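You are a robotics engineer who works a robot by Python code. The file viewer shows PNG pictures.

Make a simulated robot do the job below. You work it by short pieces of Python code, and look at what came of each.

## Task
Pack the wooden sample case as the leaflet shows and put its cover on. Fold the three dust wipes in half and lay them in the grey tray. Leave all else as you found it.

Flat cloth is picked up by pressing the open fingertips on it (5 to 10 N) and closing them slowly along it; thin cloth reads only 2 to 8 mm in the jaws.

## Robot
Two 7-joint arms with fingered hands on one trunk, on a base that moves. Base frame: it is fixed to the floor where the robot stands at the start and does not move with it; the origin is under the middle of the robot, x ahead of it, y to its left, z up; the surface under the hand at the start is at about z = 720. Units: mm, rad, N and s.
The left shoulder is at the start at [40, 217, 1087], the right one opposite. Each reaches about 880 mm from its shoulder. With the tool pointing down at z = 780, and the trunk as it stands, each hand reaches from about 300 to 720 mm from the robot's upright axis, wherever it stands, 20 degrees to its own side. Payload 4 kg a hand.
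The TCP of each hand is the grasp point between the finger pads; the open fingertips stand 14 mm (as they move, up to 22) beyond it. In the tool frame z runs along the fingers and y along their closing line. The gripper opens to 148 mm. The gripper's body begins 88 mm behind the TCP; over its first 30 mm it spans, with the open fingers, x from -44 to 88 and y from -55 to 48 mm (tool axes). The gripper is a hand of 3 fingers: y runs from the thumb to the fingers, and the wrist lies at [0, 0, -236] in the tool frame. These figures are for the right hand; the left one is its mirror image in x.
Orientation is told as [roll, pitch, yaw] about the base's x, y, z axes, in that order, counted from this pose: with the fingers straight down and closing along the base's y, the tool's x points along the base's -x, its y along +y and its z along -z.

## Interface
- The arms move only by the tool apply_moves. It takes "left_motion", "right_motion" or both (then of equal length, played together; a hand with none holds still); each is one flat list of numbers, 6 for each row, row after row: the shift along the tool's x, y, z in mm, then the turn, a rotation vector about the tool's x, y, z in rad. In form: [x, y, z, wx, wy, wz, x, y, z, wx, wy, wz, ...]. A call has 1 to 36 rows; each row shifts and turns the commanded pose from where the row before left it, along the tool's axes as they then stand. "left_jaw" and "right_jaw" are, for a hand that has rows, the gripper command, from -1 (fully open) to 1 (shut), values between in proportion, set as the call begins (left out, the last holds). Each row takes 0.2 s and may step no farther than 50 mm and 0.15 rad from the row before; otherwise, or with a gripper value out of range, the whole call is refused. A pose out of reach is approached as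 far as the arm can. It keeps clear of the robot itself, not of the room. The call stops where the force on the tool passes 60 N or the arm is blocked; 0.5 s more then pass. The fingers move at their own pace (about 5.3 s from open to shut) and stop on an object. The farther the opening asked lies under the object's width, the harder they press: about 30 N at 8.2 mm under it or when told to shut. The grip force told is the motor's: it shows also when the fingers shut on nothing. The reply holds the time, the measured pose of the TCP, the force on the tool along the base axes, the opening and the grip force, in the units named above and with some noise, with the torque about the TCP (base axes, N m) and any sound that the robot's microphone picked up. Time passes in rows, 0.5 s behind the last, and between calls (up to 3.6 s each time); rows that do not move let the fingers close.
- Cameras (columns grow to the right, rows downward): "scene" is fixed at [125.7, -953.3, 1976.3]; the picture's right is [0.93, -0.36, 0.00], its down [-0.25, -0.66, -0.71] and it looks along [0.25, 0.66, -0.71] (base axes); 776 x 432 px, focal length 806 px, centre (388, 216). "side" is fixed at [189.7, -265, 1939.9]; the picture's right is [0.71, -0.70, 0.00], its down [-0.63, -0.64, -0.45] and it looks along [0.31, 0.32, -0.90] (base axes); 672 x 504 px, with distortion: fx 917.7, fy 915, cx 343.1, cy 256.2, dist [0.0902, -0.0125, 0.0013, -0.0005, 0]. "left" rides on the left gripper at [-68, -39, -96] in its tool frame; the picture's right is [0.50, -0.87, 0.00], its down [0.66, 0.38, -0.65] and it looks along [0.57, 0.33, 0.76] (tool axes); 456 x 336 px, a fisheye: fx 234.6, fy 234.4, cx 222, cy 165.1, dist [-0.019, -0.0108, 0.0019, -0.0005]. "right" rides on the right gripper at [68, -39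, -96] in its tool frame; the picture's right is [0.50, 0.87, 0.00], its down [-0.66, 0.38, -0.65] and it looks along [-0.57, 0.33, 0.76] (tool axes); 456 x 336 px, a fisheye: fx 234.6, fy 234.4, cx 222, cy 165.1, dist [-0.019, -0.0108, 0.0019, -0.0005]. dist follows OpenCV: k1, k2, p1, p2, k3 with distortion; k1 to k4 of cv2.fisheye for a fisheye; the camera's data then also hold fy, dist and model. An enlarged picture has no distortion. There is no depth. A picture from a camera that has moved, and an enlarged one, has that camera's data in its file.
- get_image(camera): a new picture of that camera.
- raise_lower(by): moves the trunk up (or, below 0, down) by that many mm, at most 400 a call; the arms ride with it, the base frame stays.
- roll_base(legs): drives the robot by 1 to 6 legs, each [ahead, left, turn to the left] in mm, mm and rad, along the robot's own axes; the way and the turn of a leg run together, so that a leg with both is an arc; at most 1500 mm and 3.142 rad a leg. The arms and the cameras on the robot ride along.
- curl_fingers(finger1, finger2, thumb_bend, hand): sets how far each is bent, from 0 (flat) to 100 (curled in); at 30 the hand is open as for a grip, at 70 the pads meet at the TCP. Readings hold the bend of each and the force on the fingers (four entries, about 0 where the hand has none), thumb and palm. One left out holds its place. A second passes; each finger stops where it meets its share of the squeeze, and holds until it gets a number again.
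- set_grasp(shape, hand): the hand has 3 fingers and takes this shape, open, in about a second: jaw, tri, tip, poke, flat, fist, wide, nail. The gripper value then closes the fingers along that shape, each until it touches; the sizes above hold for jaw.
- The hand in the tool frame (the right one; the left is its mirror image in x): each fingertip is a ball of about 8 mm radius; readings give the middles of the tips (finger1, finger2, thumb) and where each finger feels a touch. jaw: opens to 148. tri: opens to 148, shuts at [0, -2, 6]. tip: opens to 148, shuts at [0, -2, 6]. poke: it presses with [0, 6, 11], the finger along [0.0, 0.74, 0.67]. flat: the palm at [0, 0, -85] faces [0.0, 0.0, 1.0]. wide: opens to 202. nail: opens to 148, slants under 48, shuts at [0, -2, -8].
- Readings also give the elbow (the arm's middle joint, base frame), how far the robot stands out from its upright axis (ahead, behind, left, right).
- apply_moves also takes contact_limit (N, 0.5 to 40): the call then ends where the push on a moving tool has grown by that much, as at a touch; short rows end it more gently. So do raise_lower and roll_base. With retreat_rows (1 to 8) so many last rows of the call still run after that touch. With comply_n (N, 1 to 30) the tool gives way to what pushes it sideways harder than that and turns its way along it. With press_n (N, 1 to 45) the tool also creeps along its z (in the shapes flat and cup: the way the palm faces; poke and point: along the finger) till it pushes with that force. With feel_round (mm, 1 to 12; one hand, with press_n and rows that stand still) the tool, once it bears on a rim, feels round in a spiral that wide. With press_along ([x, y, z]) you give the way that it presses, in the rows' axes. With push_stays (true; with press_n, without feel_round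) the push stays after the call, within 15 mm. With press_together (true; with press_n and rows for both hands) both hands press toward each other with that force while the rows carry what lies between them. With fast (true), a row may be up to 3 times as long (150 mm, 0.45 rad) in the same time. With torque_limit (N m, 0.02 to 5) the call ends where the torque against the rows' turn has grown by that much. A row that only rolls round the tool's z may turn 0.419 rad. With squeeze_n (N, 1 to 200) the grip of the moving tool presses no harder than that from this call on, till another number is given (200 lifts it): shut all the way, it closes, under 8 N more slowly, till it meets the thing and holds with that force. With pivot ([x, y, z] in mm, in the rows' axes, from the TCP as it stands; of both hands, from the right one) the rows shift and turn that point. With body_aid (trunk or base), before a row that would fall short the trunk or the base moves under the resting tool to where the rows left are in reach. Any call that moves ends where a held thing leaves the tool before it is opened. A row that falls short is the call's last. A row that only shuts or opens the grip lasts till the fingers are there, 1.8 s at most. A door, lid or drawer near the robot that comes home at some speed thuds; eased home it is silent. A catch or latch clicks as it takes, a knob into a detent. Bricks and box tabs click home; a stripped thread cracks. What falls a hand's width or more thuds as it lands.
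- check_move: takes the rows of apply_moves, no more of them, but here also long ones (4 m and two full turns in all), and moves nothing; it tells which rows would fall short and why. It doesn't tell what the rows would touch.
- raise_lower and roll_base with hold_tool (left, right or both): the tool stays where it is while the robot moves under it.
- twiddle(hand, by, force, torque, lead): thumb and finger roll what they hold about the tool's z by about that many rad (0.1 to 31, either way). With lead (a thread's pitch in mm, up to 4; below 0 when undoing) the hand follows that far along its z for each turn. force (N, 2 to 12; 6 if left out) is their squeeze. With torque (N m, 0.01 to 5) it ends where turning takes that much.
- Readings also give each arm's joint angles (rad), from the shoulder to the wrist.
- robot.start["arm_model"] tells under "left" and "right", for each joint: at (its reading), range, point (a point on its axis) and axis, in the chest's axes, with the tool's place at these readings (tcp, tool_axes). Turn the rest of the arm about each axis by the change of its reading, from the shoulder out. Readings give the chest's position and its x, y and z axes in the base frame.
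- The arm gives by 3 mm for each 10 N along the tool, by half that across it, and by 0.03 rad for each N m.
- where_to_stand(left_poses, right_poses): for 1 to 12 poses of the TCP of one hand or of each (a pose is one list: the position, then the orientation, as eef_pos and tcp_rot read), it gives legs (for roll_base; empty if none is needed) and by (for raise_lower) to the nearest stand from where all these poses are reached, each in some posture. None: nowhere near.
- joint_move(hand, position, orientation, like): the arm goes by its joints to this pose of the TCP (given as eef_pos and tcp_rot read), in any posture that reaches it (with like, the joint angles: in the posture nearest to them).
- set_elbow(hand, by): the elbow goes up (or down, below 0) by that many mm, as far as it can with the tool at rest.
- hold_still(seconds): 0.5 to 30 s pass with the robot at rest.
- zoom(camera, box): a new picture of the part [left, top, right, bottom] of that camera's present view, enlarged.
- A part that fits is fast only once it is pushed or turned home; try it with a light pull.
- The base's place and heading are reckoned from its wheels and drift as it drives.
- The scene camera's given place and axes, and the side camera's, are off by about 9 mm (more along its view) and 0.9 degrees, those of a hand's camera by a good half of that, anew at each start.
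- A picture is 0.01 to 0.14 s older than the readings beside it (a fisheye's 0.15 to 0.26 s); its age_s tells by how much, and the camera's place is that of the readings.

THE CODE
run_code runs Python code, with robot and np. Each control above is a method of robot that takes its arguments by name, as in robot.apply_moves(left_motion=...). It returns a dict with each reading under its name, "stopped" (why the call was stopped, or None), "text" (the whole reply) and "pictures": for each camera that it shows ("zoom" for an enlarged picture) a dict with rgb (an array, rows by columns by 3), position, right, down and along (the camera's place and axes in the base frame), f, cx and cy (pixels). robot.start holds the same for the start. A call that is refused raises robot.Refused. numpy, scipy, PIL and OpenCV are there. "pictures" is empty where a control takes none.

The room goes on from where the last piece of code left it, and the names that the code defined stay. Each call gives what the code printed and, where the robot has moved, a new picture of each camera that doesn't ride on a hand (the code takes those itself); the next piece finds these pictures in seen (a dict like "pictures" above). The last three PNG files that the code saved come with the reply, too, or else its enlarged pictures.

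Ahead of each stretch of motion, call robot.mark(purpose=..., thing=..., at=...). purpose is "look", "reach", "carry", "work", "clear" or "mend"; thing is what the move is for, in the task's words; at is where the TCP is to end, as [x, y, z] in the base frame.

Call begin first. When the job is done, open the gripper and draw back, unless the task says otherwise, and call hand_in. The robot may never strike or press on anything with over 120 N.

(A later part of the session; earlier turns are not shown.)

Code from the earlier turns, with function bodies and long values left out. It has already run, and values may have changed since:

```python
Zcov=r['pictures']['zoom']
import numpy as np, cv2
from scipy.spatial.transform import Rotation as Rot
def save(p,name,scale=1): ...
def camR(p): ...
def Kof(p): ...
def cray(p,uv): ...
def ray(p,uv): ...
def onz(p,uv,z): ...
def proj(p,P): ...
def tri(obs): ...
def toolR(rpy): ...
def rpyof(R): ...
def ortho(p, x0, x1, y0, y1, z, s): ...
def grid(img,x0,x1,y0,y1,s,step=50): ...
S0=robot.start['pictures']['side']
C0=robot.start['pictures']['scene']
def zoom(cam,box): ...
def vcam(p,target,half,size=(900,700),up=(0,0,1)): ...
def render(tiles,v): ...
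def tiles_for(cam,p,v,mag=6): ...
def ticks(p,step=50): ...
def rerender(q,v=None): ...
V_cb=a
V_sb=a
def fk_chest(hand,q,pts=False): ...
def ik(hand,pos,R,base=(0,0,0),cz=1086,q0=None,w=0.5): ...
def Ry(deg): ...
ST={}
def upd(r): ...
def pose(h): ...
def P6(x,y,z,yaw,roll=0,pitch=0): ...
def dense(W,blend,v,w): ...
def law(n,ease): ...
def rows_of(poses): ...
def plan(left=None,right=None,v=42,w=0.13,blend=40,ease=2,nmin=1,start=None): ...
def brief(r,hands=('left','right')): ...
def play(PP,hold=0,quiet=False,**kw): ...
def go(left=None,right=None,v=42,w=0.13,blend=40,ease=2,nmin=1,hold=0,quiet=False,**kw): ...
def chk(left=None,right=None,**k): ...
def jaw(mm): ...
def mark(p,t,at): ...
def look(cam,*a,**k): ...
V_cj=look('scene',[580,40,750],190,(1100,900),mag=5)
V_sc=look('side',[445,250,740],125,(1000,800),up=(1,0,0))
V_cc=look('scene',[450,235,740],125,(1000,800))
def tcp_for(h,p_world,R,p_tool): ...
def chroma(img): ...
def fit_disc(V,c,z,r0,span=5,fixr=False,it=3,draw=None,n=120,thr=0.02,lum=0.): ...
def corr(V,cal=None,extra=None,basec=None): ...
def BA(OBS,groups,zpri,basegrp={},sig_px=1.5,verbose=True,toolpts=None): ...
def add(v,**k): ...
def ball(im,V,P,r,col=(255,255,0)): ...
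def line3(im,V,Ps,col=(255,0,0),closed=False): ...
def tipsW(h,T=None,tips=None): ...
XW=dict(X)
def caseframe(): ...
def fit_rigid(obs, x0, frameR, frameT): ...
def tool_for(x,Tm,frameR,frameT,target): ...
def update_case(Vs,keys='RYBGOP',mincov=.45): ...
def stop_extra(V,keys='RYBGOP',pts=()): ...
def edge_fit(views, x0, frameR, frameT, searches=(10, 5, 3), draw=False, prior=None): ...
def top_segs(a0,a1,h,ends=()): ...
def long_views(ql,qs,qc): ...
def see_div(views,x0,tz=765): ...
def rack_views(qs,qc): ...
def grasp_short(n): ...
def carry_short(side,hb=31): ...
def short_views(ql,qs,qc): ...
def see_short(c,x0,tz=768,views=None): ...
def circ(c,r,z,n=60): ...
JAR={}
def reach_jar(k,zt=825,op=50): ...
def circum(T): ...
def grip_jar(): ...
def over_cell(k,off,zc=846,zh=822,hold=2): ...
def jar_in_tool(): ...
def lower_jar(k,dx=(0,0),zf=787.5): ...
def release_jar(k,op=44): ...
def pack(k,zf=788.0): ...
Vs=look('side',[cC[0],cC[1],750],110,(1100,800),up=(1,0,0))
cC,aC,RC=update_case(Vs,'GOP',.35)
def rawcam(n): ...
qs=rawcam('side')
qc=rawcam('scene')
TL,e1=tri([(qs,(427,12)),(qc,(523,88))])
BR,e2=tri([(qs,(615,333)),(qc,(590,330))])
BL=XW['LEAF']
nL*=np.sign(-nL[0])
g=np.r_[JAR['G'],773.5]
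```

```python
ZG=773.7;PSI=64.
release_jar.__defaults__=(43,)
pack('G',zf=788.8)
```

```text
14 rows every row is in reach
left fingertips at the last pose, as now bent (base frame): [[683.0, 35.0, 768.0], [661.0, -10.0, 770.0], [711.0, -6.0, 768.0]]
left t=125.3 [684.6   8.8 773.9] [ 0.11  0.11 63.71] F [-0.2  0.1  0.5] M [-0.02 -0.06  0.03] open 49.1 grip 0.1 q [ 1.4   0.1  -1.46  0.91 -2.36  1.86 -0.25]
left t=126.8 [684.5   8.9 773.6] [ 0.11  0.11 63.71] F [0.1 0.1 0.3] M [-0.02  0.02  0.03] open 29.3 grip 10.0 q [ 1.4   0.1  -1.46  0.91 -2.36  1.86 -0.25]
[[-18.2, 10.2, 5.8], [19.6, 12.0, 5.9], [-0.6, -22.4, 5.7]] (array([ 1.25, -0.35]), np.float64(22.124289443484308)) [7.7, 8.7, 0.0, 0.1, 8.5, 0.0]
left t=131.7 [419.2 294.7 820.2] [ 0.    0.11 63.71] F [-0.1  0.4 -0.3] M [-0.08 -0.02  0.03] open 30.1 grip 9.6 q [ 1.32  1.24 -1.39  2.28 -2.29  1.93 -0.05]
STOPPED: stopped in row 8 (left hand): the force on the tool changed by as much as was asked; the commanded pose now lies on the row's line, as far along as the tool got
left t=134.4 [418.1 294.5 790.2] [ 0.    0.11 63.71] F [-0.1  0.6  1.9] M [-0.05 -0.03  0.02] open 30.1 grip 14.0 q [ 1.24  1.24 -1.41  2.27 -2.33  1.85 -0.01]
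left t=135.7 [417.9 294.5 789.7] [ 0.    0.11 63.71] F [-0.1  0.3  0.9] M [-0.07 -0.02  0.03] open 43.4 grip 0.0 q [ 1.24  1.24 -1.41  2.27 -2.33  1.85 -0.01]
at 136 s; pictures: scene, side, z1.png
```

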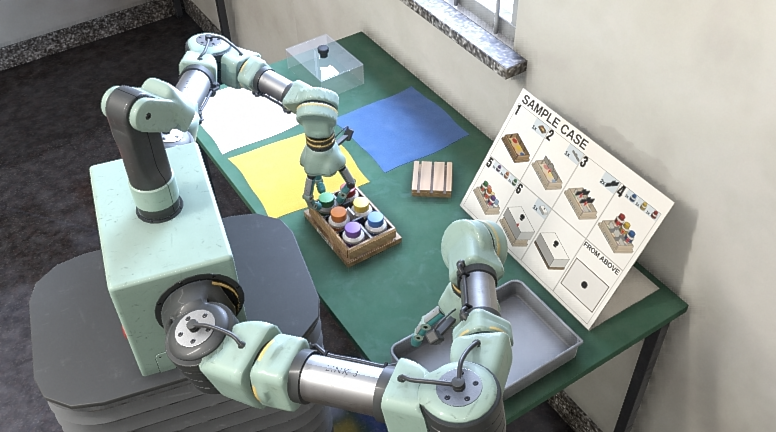

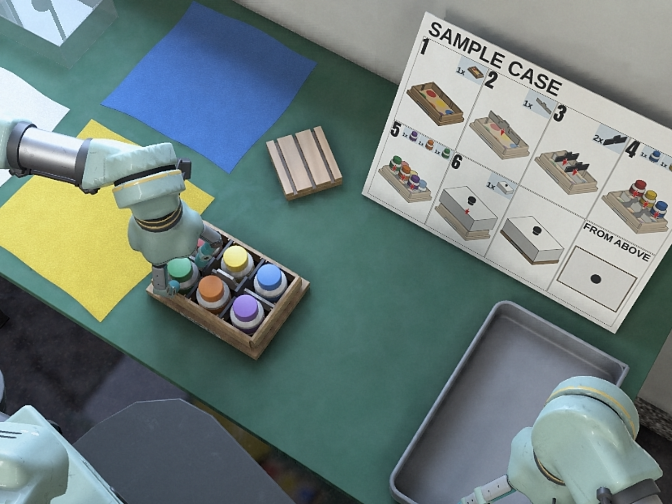

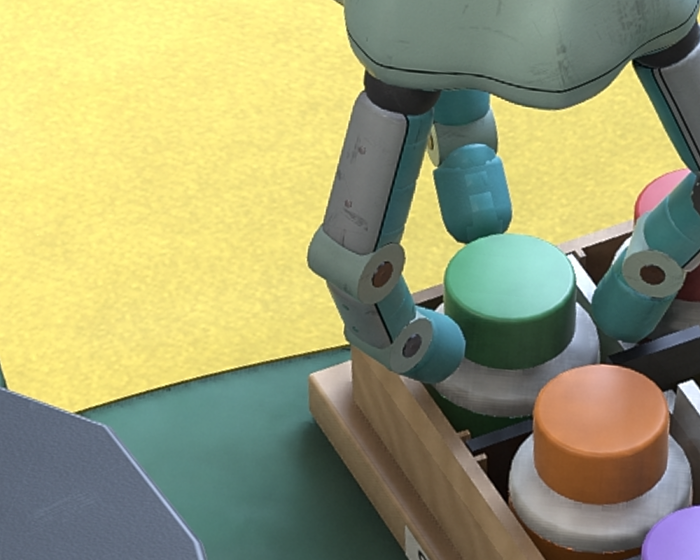

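```python
V_cv=look('scene',[570,785,760],140,(1200,900));V_sv=look('side',[570,760,750],130,(1100,900),up=(1,0,0))
save(V_cv,'z1.png');save(V_sv,'z2.png')
```

```text
at 136 s; pictures: z1.png, z2.png
```

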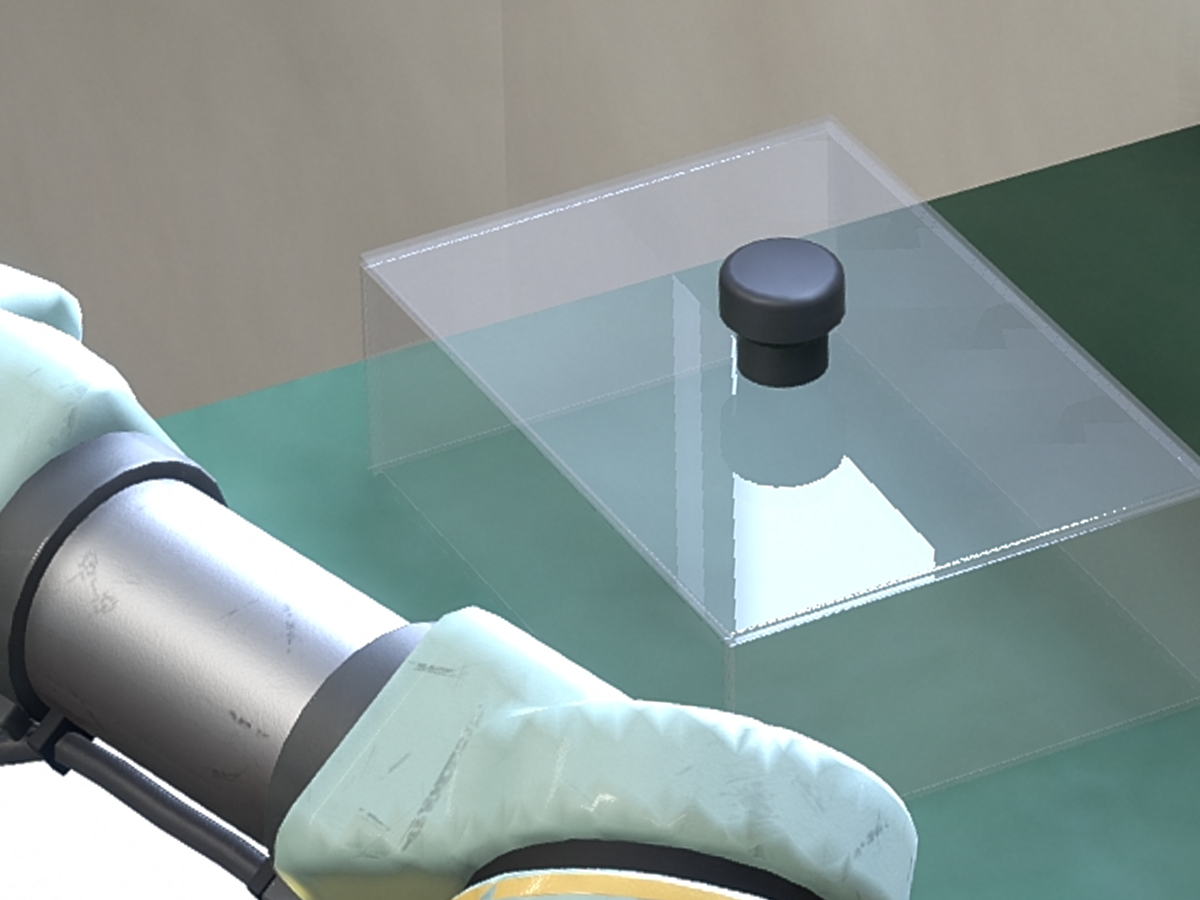

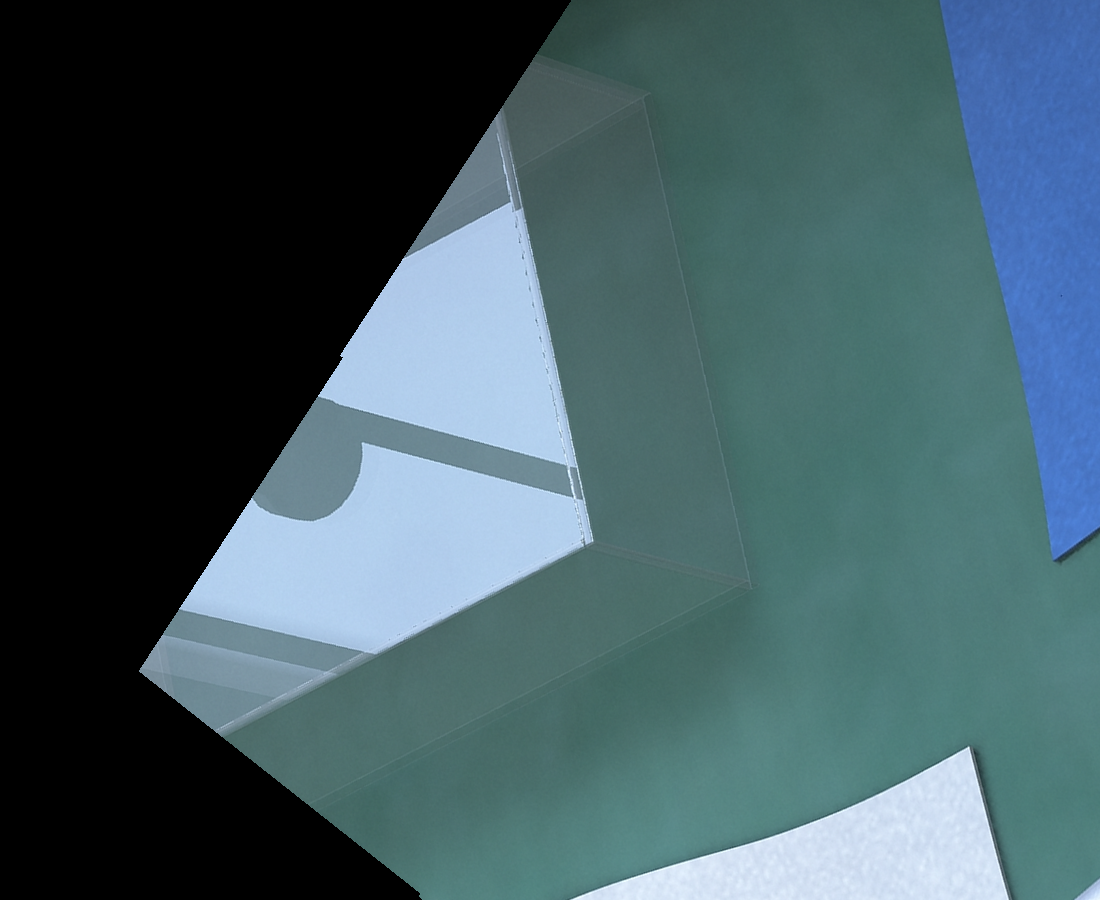

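```python
qc=corr(V_cv);qs=corr(V_sv)
print('top NR',tri([(qc,(730,638)),(qs,(593,541))]))
bNR=onz(qs,(753,588),721);bFR=onz(qs,(651,94),721);bNL=onz(qc,(369,472),721);print(bNR,bFR,bNL,np.linalg.norm(bFR-bNR),np.linalg.norm(bNL-bNR))
for z in (778,780,782,784): print(z,onz(qs,(593,541),z),onz(qc,[(730,638),(361,257),(832,116)],z))
Zc=dict(Zcov);Zc['cam']='scene';qz=corr(Zc)
print('Z',onz(qz,[(362,383),(574,296),(187,221)],721))
# knob
for nm,uv in [('top centre',(782,267)),('head bottom centre',(782,310)),('stem base',(783,360))]:
    print(nm,[onz(qc,uv,z) for z in (782,795,802,810,816)])
# case outer
c0,a0=caseframe();R00=Rot.from_euler('z',a0).as_matrix()
qa=corr(V_sc);qb=corr(V_cc);qj=corr(V_cj)
for nm,o in [('NL top outer',[(qa,(224,652)),(qb,(323,235))]),('NR top outer',[(qa,(857,452)),(qb,(640,665))]),('plinth NL top',[(qa,(243,706)),(qb,(276,301))]),('plinth NR top',[(qa,(948,494)),(qb,(623,781))]),('wall NR base (end)',[(qa,(906,463)),(qb,(646,746))]),('wall NR base (front)',[(qa,(886,483)),(qb,(619,731))]),('end wall chamfer',[(qa,(866,460)),(qb,(646,686))])]:
    P,e=tri(o);print(nm,R00.T@(P-c0),e)
save(V_sc,'z1.png')
```

```text
top NR (array([534.05, 716.04, 786.36]), array([0.18, 0.18]))
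[535.02 722.61 721.  ] [661.34 753.35 721.  ] [488.82 899.19 721.  ] 130.00171830174364 182.52873591606553
778 [536.4  723.14 778.  ] [[537.12 727.76 778.  ]
 [490.43 907.52 778.  ]
 [617.14 940.86 778.  ]]
780 [535.79 721.44 780.  ] [[536.43 724.96 780.  ]
 [489.82 904.43 780.  ]
 [616.32 937.71 780.  ]]
782 [535.19 719.73 782.  ] [[535.74 722.17 782.  ]
 [489.21 901.33 782.  ]
 [615.5  934.57 782.  ]]
784 [534.58 718.03 784.  ] [[535.05 719.37 784.  ]
 [488.59 898.24 784.  ]
 [614.67 931.42 784.  ]]
Z [[534.72 723.44 721.  ]
 [661.65 755.7  721.  ]
 [489.1  899.29 721.  ]]
top centre [array([586.24, 870.62, 782.  ]), array([581.21, 850.85, 795.  ]), array([578.51, 840.21, 802.  ]), array([575.41, 828.04, 810.  ]), array([573.09, 818.92, 816.  ])]
head bottom centre [array([581.46, 852.11, 782.  ]), array([576.49, 832.54, 795.  ]), array([573.81, 822.  , 802.  ]), array([570.75, 809.96, 810.  ]), array([568.45, 800.93, 816.  ])]
stem base [array([576.22, 830.85, 782.  ]), array([571.3 , 811.51, 795.  ]), array([568.65, 801.1 , 802.  ]), array([565.62, 789.2 , 810.  ]), array([563.35, 780.27, 816.  ])]
NL top outer [-57.54  86.24  24.95] [0.4 0.4]
NR top outer [-57.02 -84.04  23.87] [0.55 0.55]
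plinth NL top [-65.85  96.82  -3.28] [0.64 0.64]
plinth NR top [-67.91 -96.63   0.57] [0.03 0.03]
wall NR base (end) [-56.96 -87.78  -1.14] [0.1 0.1]
wall NR base (front) [-61.17 -82.41   1.35] [0.2 0.2]
end wall chamfer [-56.19 -83.4   15.1 ] [1.57 1.57]
at 136 s; pictures: z1.png
```

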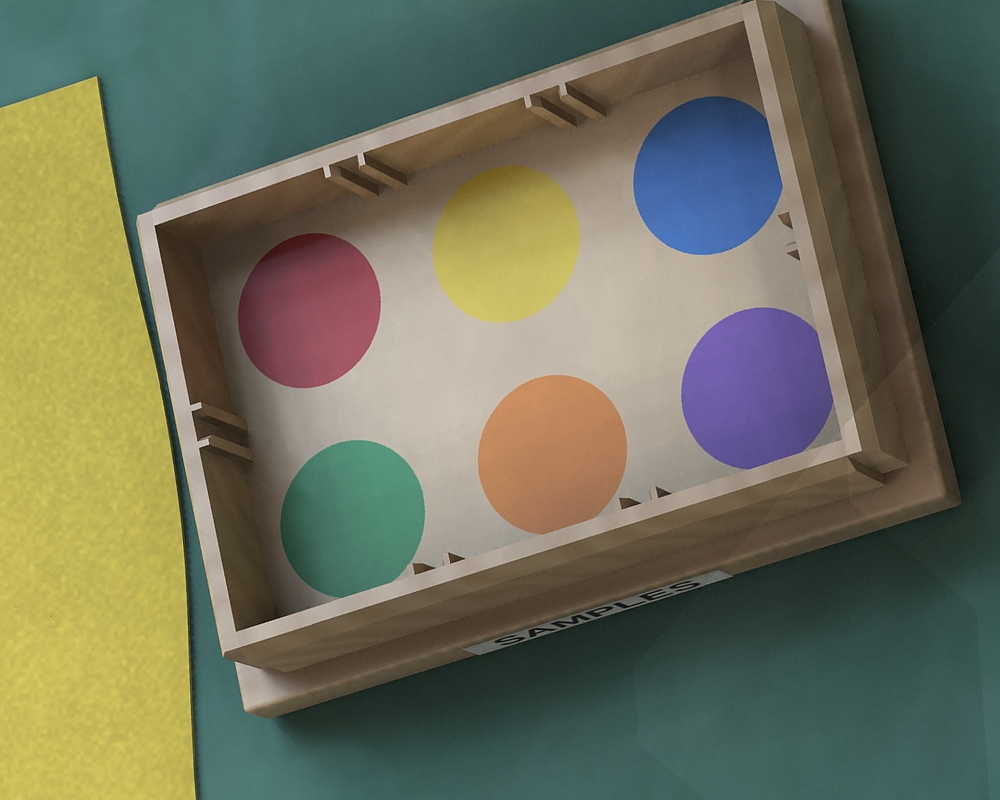

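```python
V_cw=look('scene',[700,550,850],420,(1400,1000),mag=3);V_sw=look('side',[520,480,720],380,(1400,1100),up=(1,0,0),mag=3)
V_ct=look('scene',[620,-170,740],230,(1200,900),mag=4)
save(V_cw,'z1.png');save(V_sw,'z2.png');save(V_ct,'z3.png')
```

```text
at 136 s; pictures: z1.png, z2.png, z3.png
```

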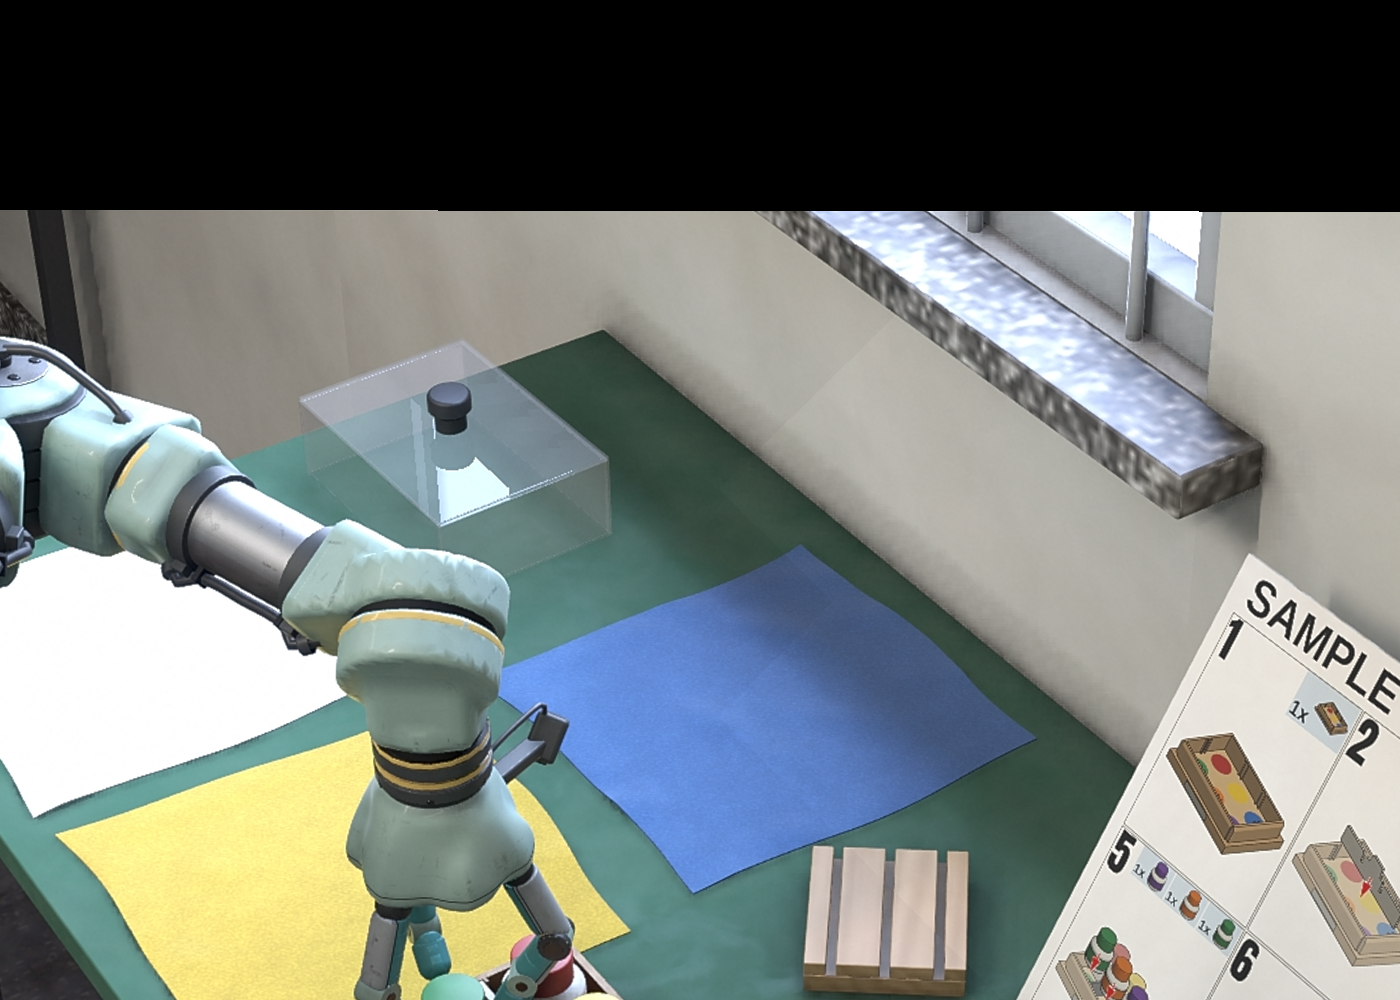

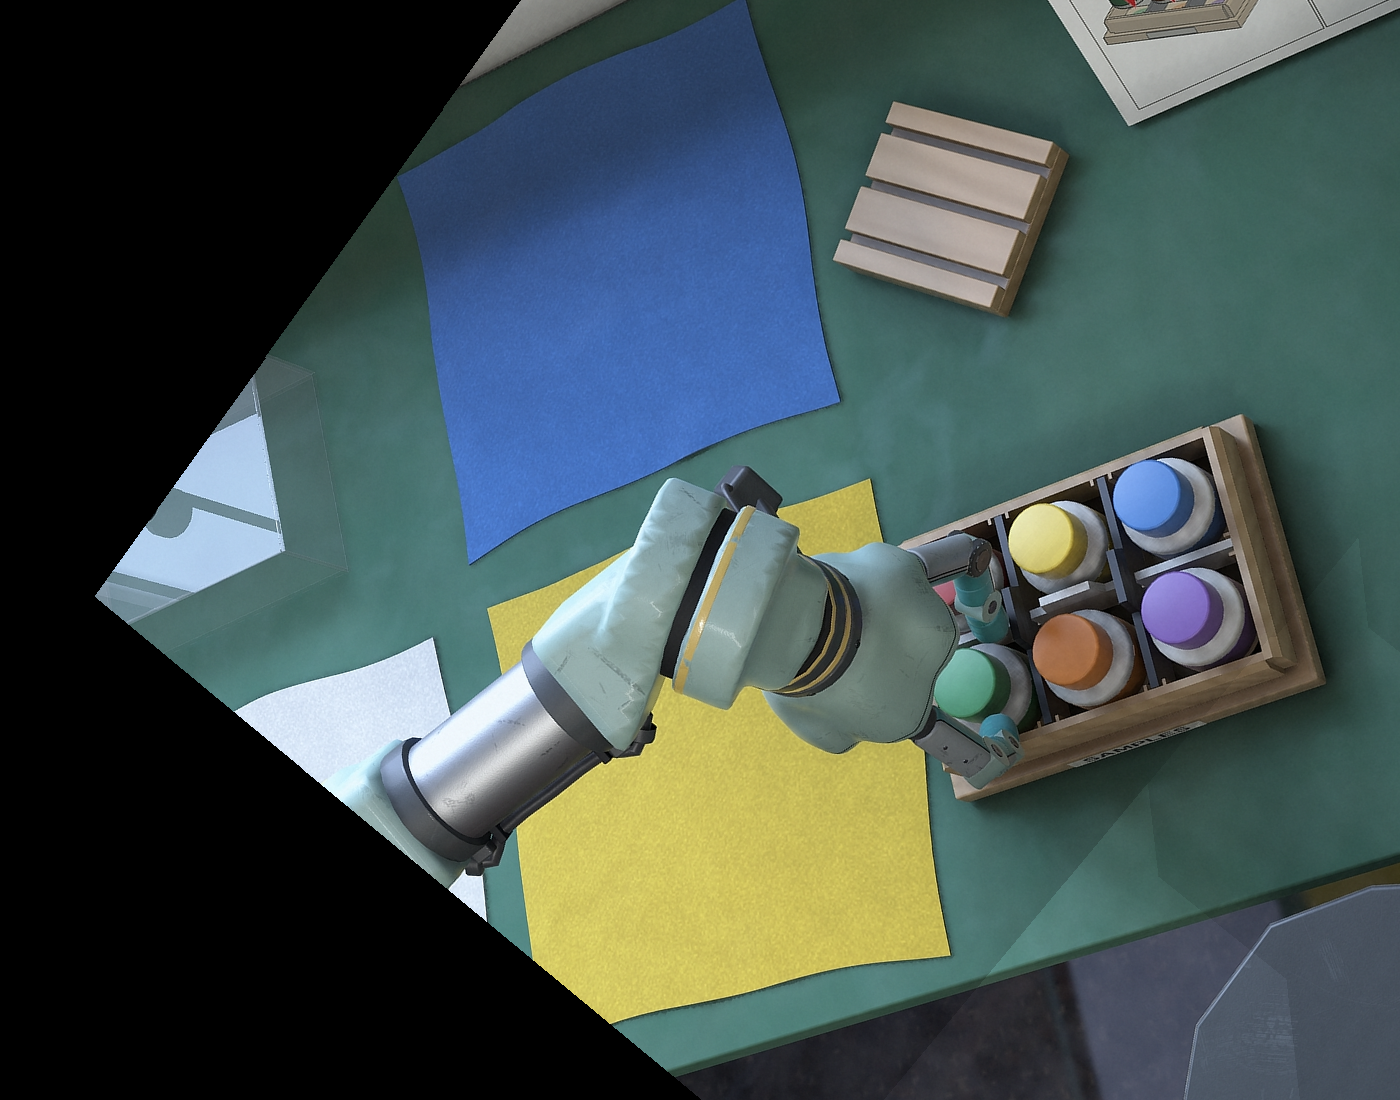

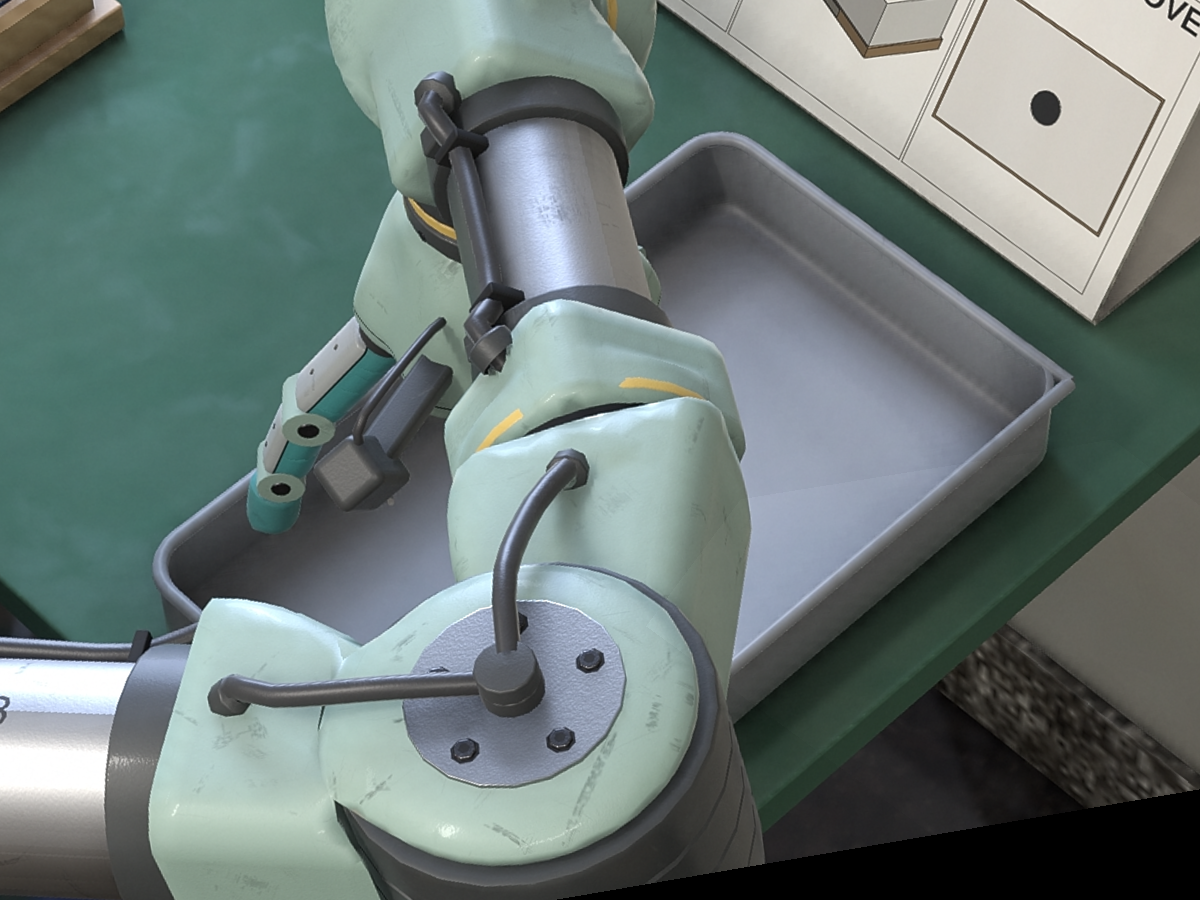

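```python
qs=corr(V_sw);qc=corr(V_cw);qt=corr(V_ct)
E=onz(qs,[(665,1068),(1000,961),(1400,843)],721);AT=np.arctan2(E[2,0]-E[0,0],E[0,1]-E[2,1]);print(E,np.degrees(AT))
RT=Rot.from_euler('z',AT).as_matrix()
def uv_(P): return np.array(P)@RT
def xy_(U): return np.array(U,float)@RT.T
print('edge',uv_(E));print('rear',uv_(onz(qc,[(604,330),(1135,765)],721)))
print('blue side',uv_(onz(qs,[(840,402),(469,564),(398,178),(746,-3)],722)));print('blue scene',uv_(onz(qc,[(695,892),(802,545),(1036,740)],722)))
print('yellow',uv_(onz(qs,[(950,956),(871,479),(487,608)],722)),uv_(onz(qc,[(55,835),(630,931)],722)))
print('white',uv_(onz(qs,[(433,638)],722)),uv_(onz(qc,[(33,817)],722)))
C00=dict(C0);C00['cam']='scene';q0=corr(C00)
print('white raw',uv_(onz(q0,[(182,105),(223,153),(313,117)],722)),'table FL',uv_(onz(q0,[(169,100)],721)))
uw=uv_(onz(qc,(604,330),721))[0]+5
def on_u(q,px,u):
    d=ray(q,px)[0];o=q['position'];t=(u-uv_(o)[0])/uv_(d)[0];return uv_(o+t*d)
a=on_u(qc,(1262,444),uw);b=on_u(qc,(1262,482),uw);print('sill at wall',a,b,'front',uv_(onz(qc,(1182,479),a[2])))
S00=dict(S0);S00['cam']='side';qs0=corr(S00)
print('tray FR rim',*[uv_(x) if i==0 else x for i,x in enumerate(tri([(qt,(1075,382)),(qs0,(629,366))]))])
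for z in (765,770,775): print(z,uv_(onz(q0,[(391,348),(515,280),(583,341),(447,425)],z)))
print('case',uv_(cC),'cover',uv_([575,827,0]),'leaf',uv_(BL),uv_(TL),uv_(BR),'robot',uv_([64.3,-35.5,0]),'rack',uv_(np.array([XW[k] for k in('K_NL','K_FL','K_NR','K_FR')])))
save(np.zeros((4,4,3)),'z1.png')
```

```text
[[244.29 501.81 721.  ]
 [291.83 308.84 721.  ]
 [336.96 107.92 721.  ]] 13.2387145878764
edge [[352.72 432.53 721.  ]
 [354.8  233.8  721.  ]
 [352.72  27.88 721.  ]]
rear [[950.52 806.18 721.  ]
 [948.49 195.11 721.  ]]
blue side [[662.66 248.34 722.  ]
 [659.92 496.33 722.  ]
 [911.59 497.59 722.  ]
 [913.64 247.72 722.  ]]
blue scene [[664.63 248.65 722.  ]
 [913.41 497.89 722.  ]
 [913.36 247.13 722.  ]]
yellow [[364.22 258.86 722.  ]
 [615.29 241.16 722.  ]
 [630.59 489.64 722.  ]] [[378.79 506.69 722.  ]
 [615.72 241.74 722.  ]]
white [[626.16 529.27 722.  ]] [[374.75 529.53 722.  ]]
white raw [[373.13 773.55 722.  ]
 [377.96 533.62 722.  ]
 [629.98 532.68 722.  ]] table FL [[353.91 815.23 721.  ]]
sill at wall [955.52 120.5  992.67] [955.52 117.69 969.22] front [897.97 119.31 992.67]
tray FR rim [ 682.19 -396.06  762.93] [0.57 0.57]
765 [[ 377.71 -207.7   765.  ]
 [ 673.25 -208.83  765.  ]
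 [ 680.81 -394.77  765.  ]
 [ 367.72 -395.01  765.  ]]
770 [[ 375.74 -210.79  770.  ]
 [ 670.08 -211.92  770.  ]
 [ 677.6  -397.08  770.  ]
 [ 365.8  -397.32  770.  ]]
775 [[ 373.78 -213.87  775.  ]
 [ 666.9  -215.    775.  ]
 [ 674.39 -399.4   775.  ]
 [ 363.87 -399.64  775.  ]]
case [501.8  134.41 736.91] cover [749.11 673.34   0.  ] leaf [739.2   55.93 726.65] [886.31  51.69 989.26] [ 737.09 -363.33  722.64] robot [ 54.46 -49.28   0.  ] rack [[731.92 224.71 741.17]
 [802.86 169.94 741.18]
 [671.17 146.37 741.19]
 [741.78  91.52 741.21]]
at 136 s; pictures: none, as the robot has not moved
```

```python
qa=corr(V_cb);qb=corr(V_sb);COL=[]
for a,b in [((636,224),(467,569)),((686,233),(484,483)),((728,260),(540,411)),((744,295),(611,386))]:
    P,e=tri([(qa,a),(qb,b)]);COL.append(P-[-1.8,3.8,0]);print(COL[-1],e)
COL=np.array(COL)
for hd in (0,5,13.2,20,30,45):
    a=AT-np.radians(hd);print(hd,max(COL[:,0]*np.cos(a)+COL[:,1]*abs(np.sin(a))))
q_now=np.array(ST['left_joint angles'])
for u0,v0 in ((62,260),(62,290),(66,320)):
    b=xy_([u0,v0,0]);print(u0,v0,b)
    for nm,pos,y in [('cover',(575,827,812),66),('cover up',(575,827,880),66),('case',(457.7,245.8,828),65),('case up',(457.7,245.8,890),65)]:
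        q,e,P=ik('left',pos,Ry(y),(b[0],b[1],0),1086,q_now);print('  ',nm,q,round(e,1),P[3])
save(np.zeros((4,4,3)),'z1.png')
```

```text
[138.16 155.77 966.05] [2.39 2.39]
[181.69 147.25 964.18] [1.5 1.5]
[217.7  117.29 961.71] [0.52 0.52]
[230.18  80.29 957.31] [0.55 0.55]
0 242.44743082784754
5 239.30688332031653
13.2 230.23057182982834
20 238.02887308223697
30 243.5529531972064
45 246.83510171335544
62 260 [  0.81 267.29   0.  ]
   cover [ 1.46  0.8  -1.47  0.53 -2.21  1.85 -1.28] 0.0 [ 316.19  722.61 1062.55]
   cover up [ 1.61  0.81 -1.55  0.54 -2.26  1.99 -1.34] 0.0 [ 315.52  724.25 1101.14]
   case [ 1.42  0.19 -1.45  1.69 -2.4   2.07  0.35] 0.0 [ 403.64  518.76 1037.97]
   case up [ 1.54  0.18 -1.41  1.68 -2.31  2.14  0.32] 0.0 [ 407.14  517.41 1083.76]
62 290 [ -6.06 296.49   0.  ]
   cover [ 1.46  0.82 -1.48  0.68 -2.21  1.85 -1.15] 0.0 [ 304.93  756.63 1062.05]
   cover up [ 1.61  0.83 -1.55  0.69 -2.25  1.99 -1.22] 0.0 [ 304.65  757.88 1100.58]
   case [ 1.43  0.1  -1.45  1.59 -2.4   2.06  0.34] 0.0 [ 398.98  517.96 1039.79]
   case up [ 1.55  0.1  -1.42  1.58 -2.32  2.13  0.31] 0.0 [ 402.11  516.7  1085.55]
66 320 [ -9.04 326.61   0.  ]
   cover [ 1.46  0.84 -1.48  0.82 -2.22  1.85 -1.03] 0.0 [ 298.26  790.64 1061.45]
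   cover up [ 1.61  0.84 -1.55  0.82 -2.24  2.   -1.1 ] 0.0 [ 298.24  791.7  1099.87]
   case [ 1.43  0.02 -1.46  1.49 -2.4   2.05  0.33] 0.0 [ 395.65  517.36 1041.46]
   case up [ 1.55  0.02 -1.42  1.48 -2.32  2.12  0.3 ] 0.0 [ 398.48  516.17 1087.16]
at 136 s; pictures: none, as the robot has not moved
```

```python
bt=xy_([80,290,0]);b0=np.array(ST['robot x, y, heading']);dB=bt[:2]-b0[:2];print(dB)
p=pose('left');kn=np.array([575.2,827.0]);t=kn-dB
Lw=[np.r_[p[:2],850,p[3:]],P6(t[0],t[1],862,66)]
chk(left=Lw,v=38,blend=35)
mark('reach','cover',[kn[0],kn[1],812])
r=go(left=Lw,v=38,blend=35,ease=3,left_jaw=jaw(46))
Vs=look('side',[cC[0],cC[1],750],125,(1100,900),up=(1,0,0));V_sfull=Vs;V_cfull=look('scene',[cC[0],cC[1],750],125,(1100,900))
r=upd(robot.roll_base(legs=[[float(dB[0]),float(dB[1]),0.]],hold_tool='right'));brief(r);print(ST['robot x, y, heading'])
r=upd(robot.hold_still(seconds=0.5))
V_lv=look('left',[575,827,770],130,(1200,1000),up=(0,0,1))
V_cv2=look('scene',[580,820,790],140,(1200,900))
save(Vs,'z1.png');save(V_lv,'z2.png');save(V_cv2,'z3.png')
```

```text
[-52.84 336.11]
11 rows every row is in reach
left fingertips at the last pose, as now bent (base frame): [[624.0, 521.0, 857.0], [604.0, 475.0, 857.0], [655.0, 480.0, 857.0]]
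left t=138.6 [627.5 493.1 862.7] [-0.29  0.11 66.29] F [-0.6 -0.1 -0.2] M [ 0.02 -0.12  0.01] open 46.4 grip 0.1 q [ 1.57  0.94 -1.5   0.92 -2.26  1.98 -1.08]
left t=145.8 [582.7 815.8 863. ] [-0.29  0.   65.6 ] F [ 0.   0.2 -0.1] M [-0.03 -0.01  0.01] open 46.4 grip 0.1 q [ 1.56  0.94 -1.5   0.93 -2.26  1.97 -1.07]
right t=145.8 [ 492.3 -261.7  900.5] [ 0.    0.11 -0.8 ] F [0.6 0.8 0.2] M [-0.13  0.1   0.01] open 148.0 grip 0.0 q [ 1.7   1.18 -1.6   1.25  2.29 -2.06 -0.8 ]
[9.5, 296.9, -0.013]
at 146 s; pictures: scene, side, z1.png, z2.png, z3.png
```

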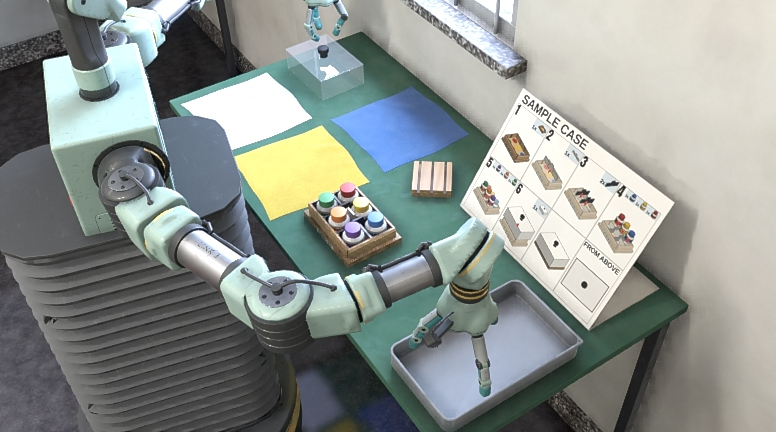

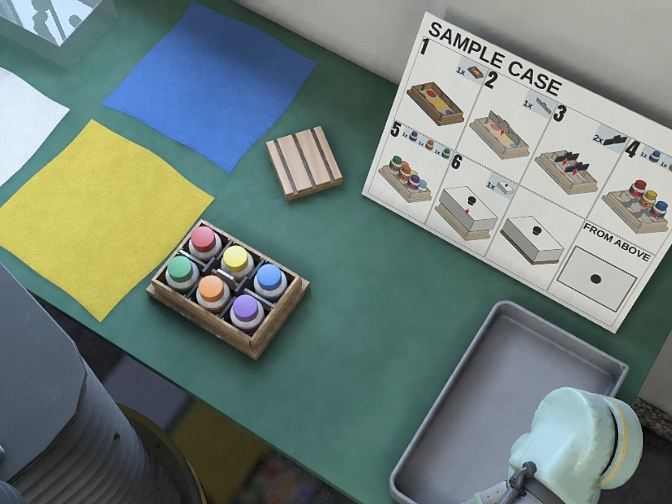

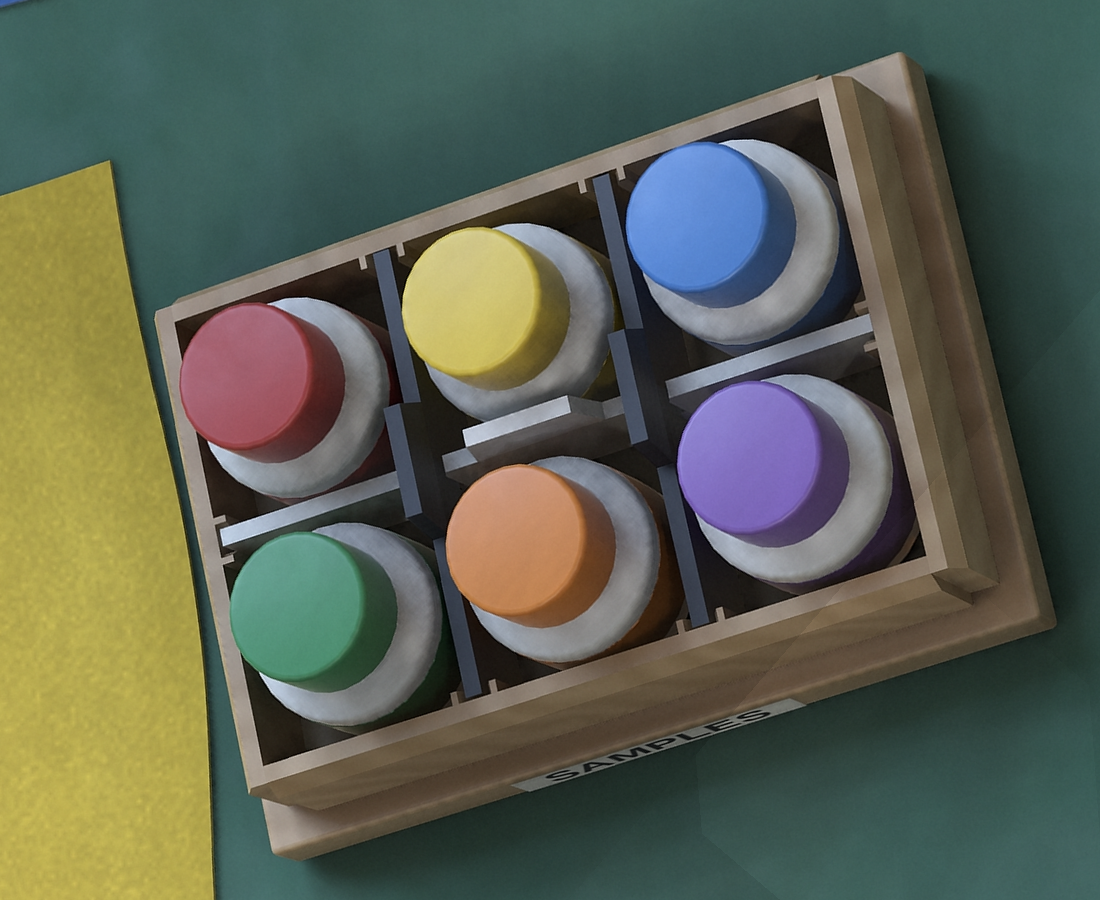

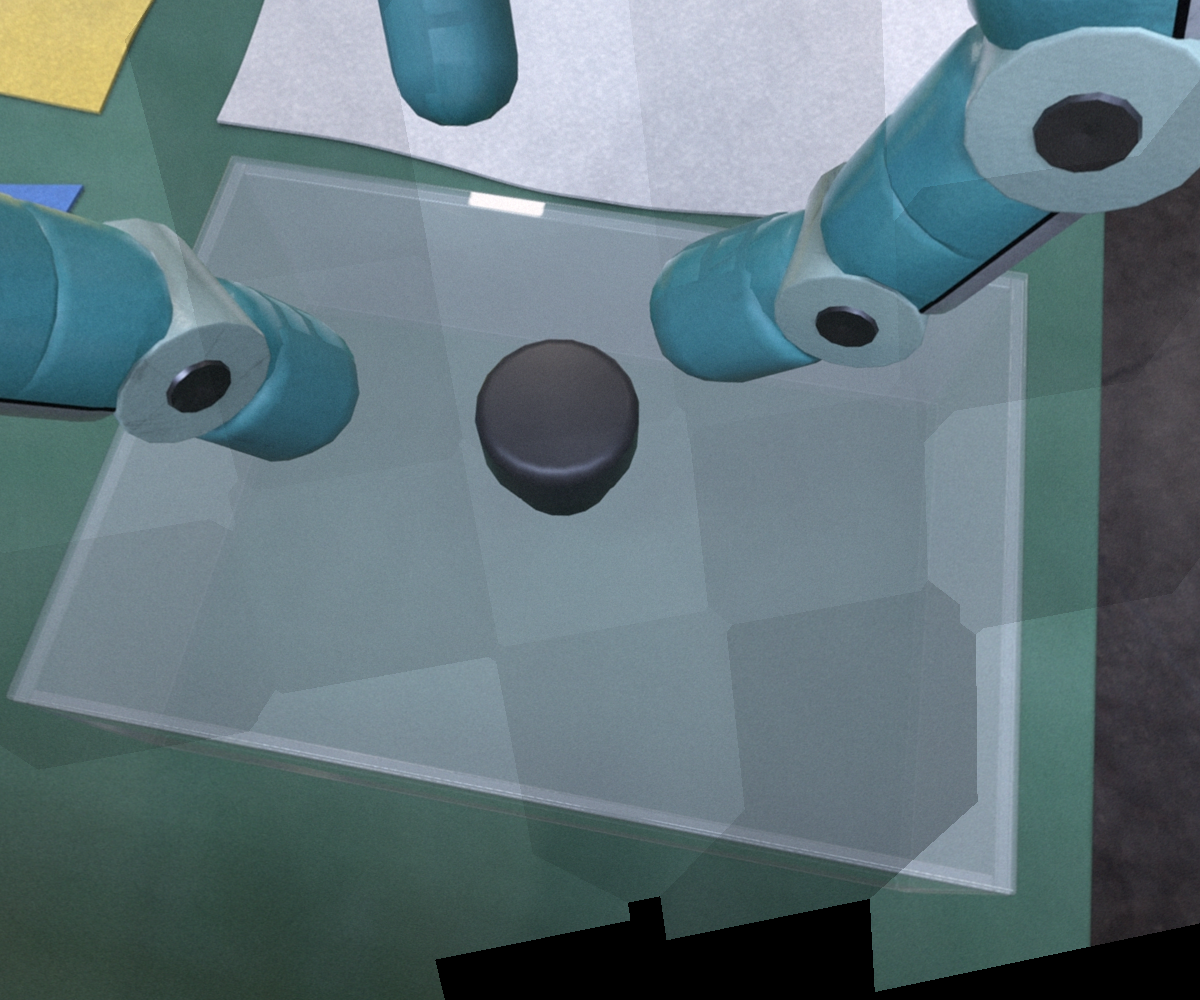

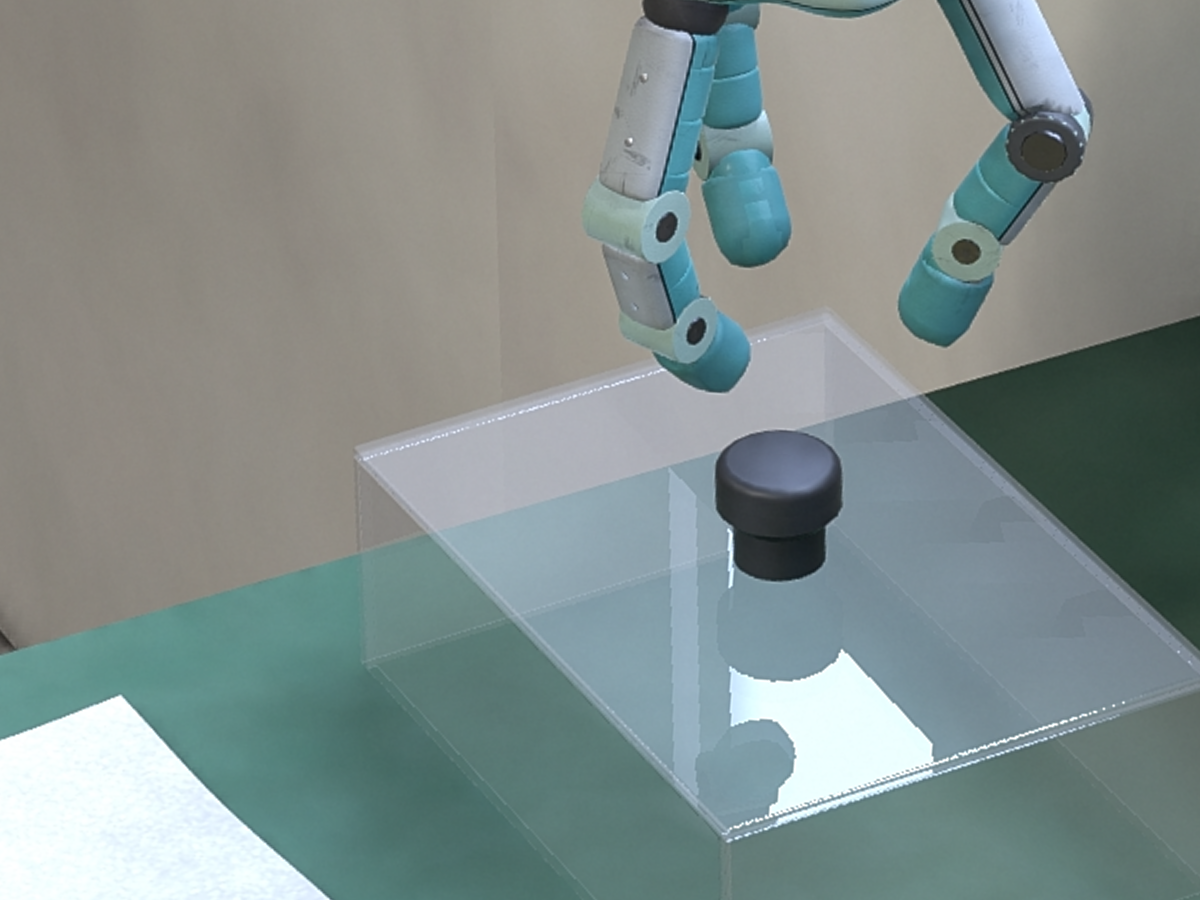

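```python
V_rq=look('right',[470,230,760],130,(1100,900))
V_sw2=look('side',[520,480,720],380,(1400,1100),up=(1,0,0),mag=4)
V_cw2=look('scene',[430,560,720],330,(1400,1000),mag=4)
save(V_rq,'z1.png');save(V_cw2,'z2.png');save(V_sw2,'z3.png')
```

```text
at 146 s; pictures: z1.png, z2.png, z3.png
```

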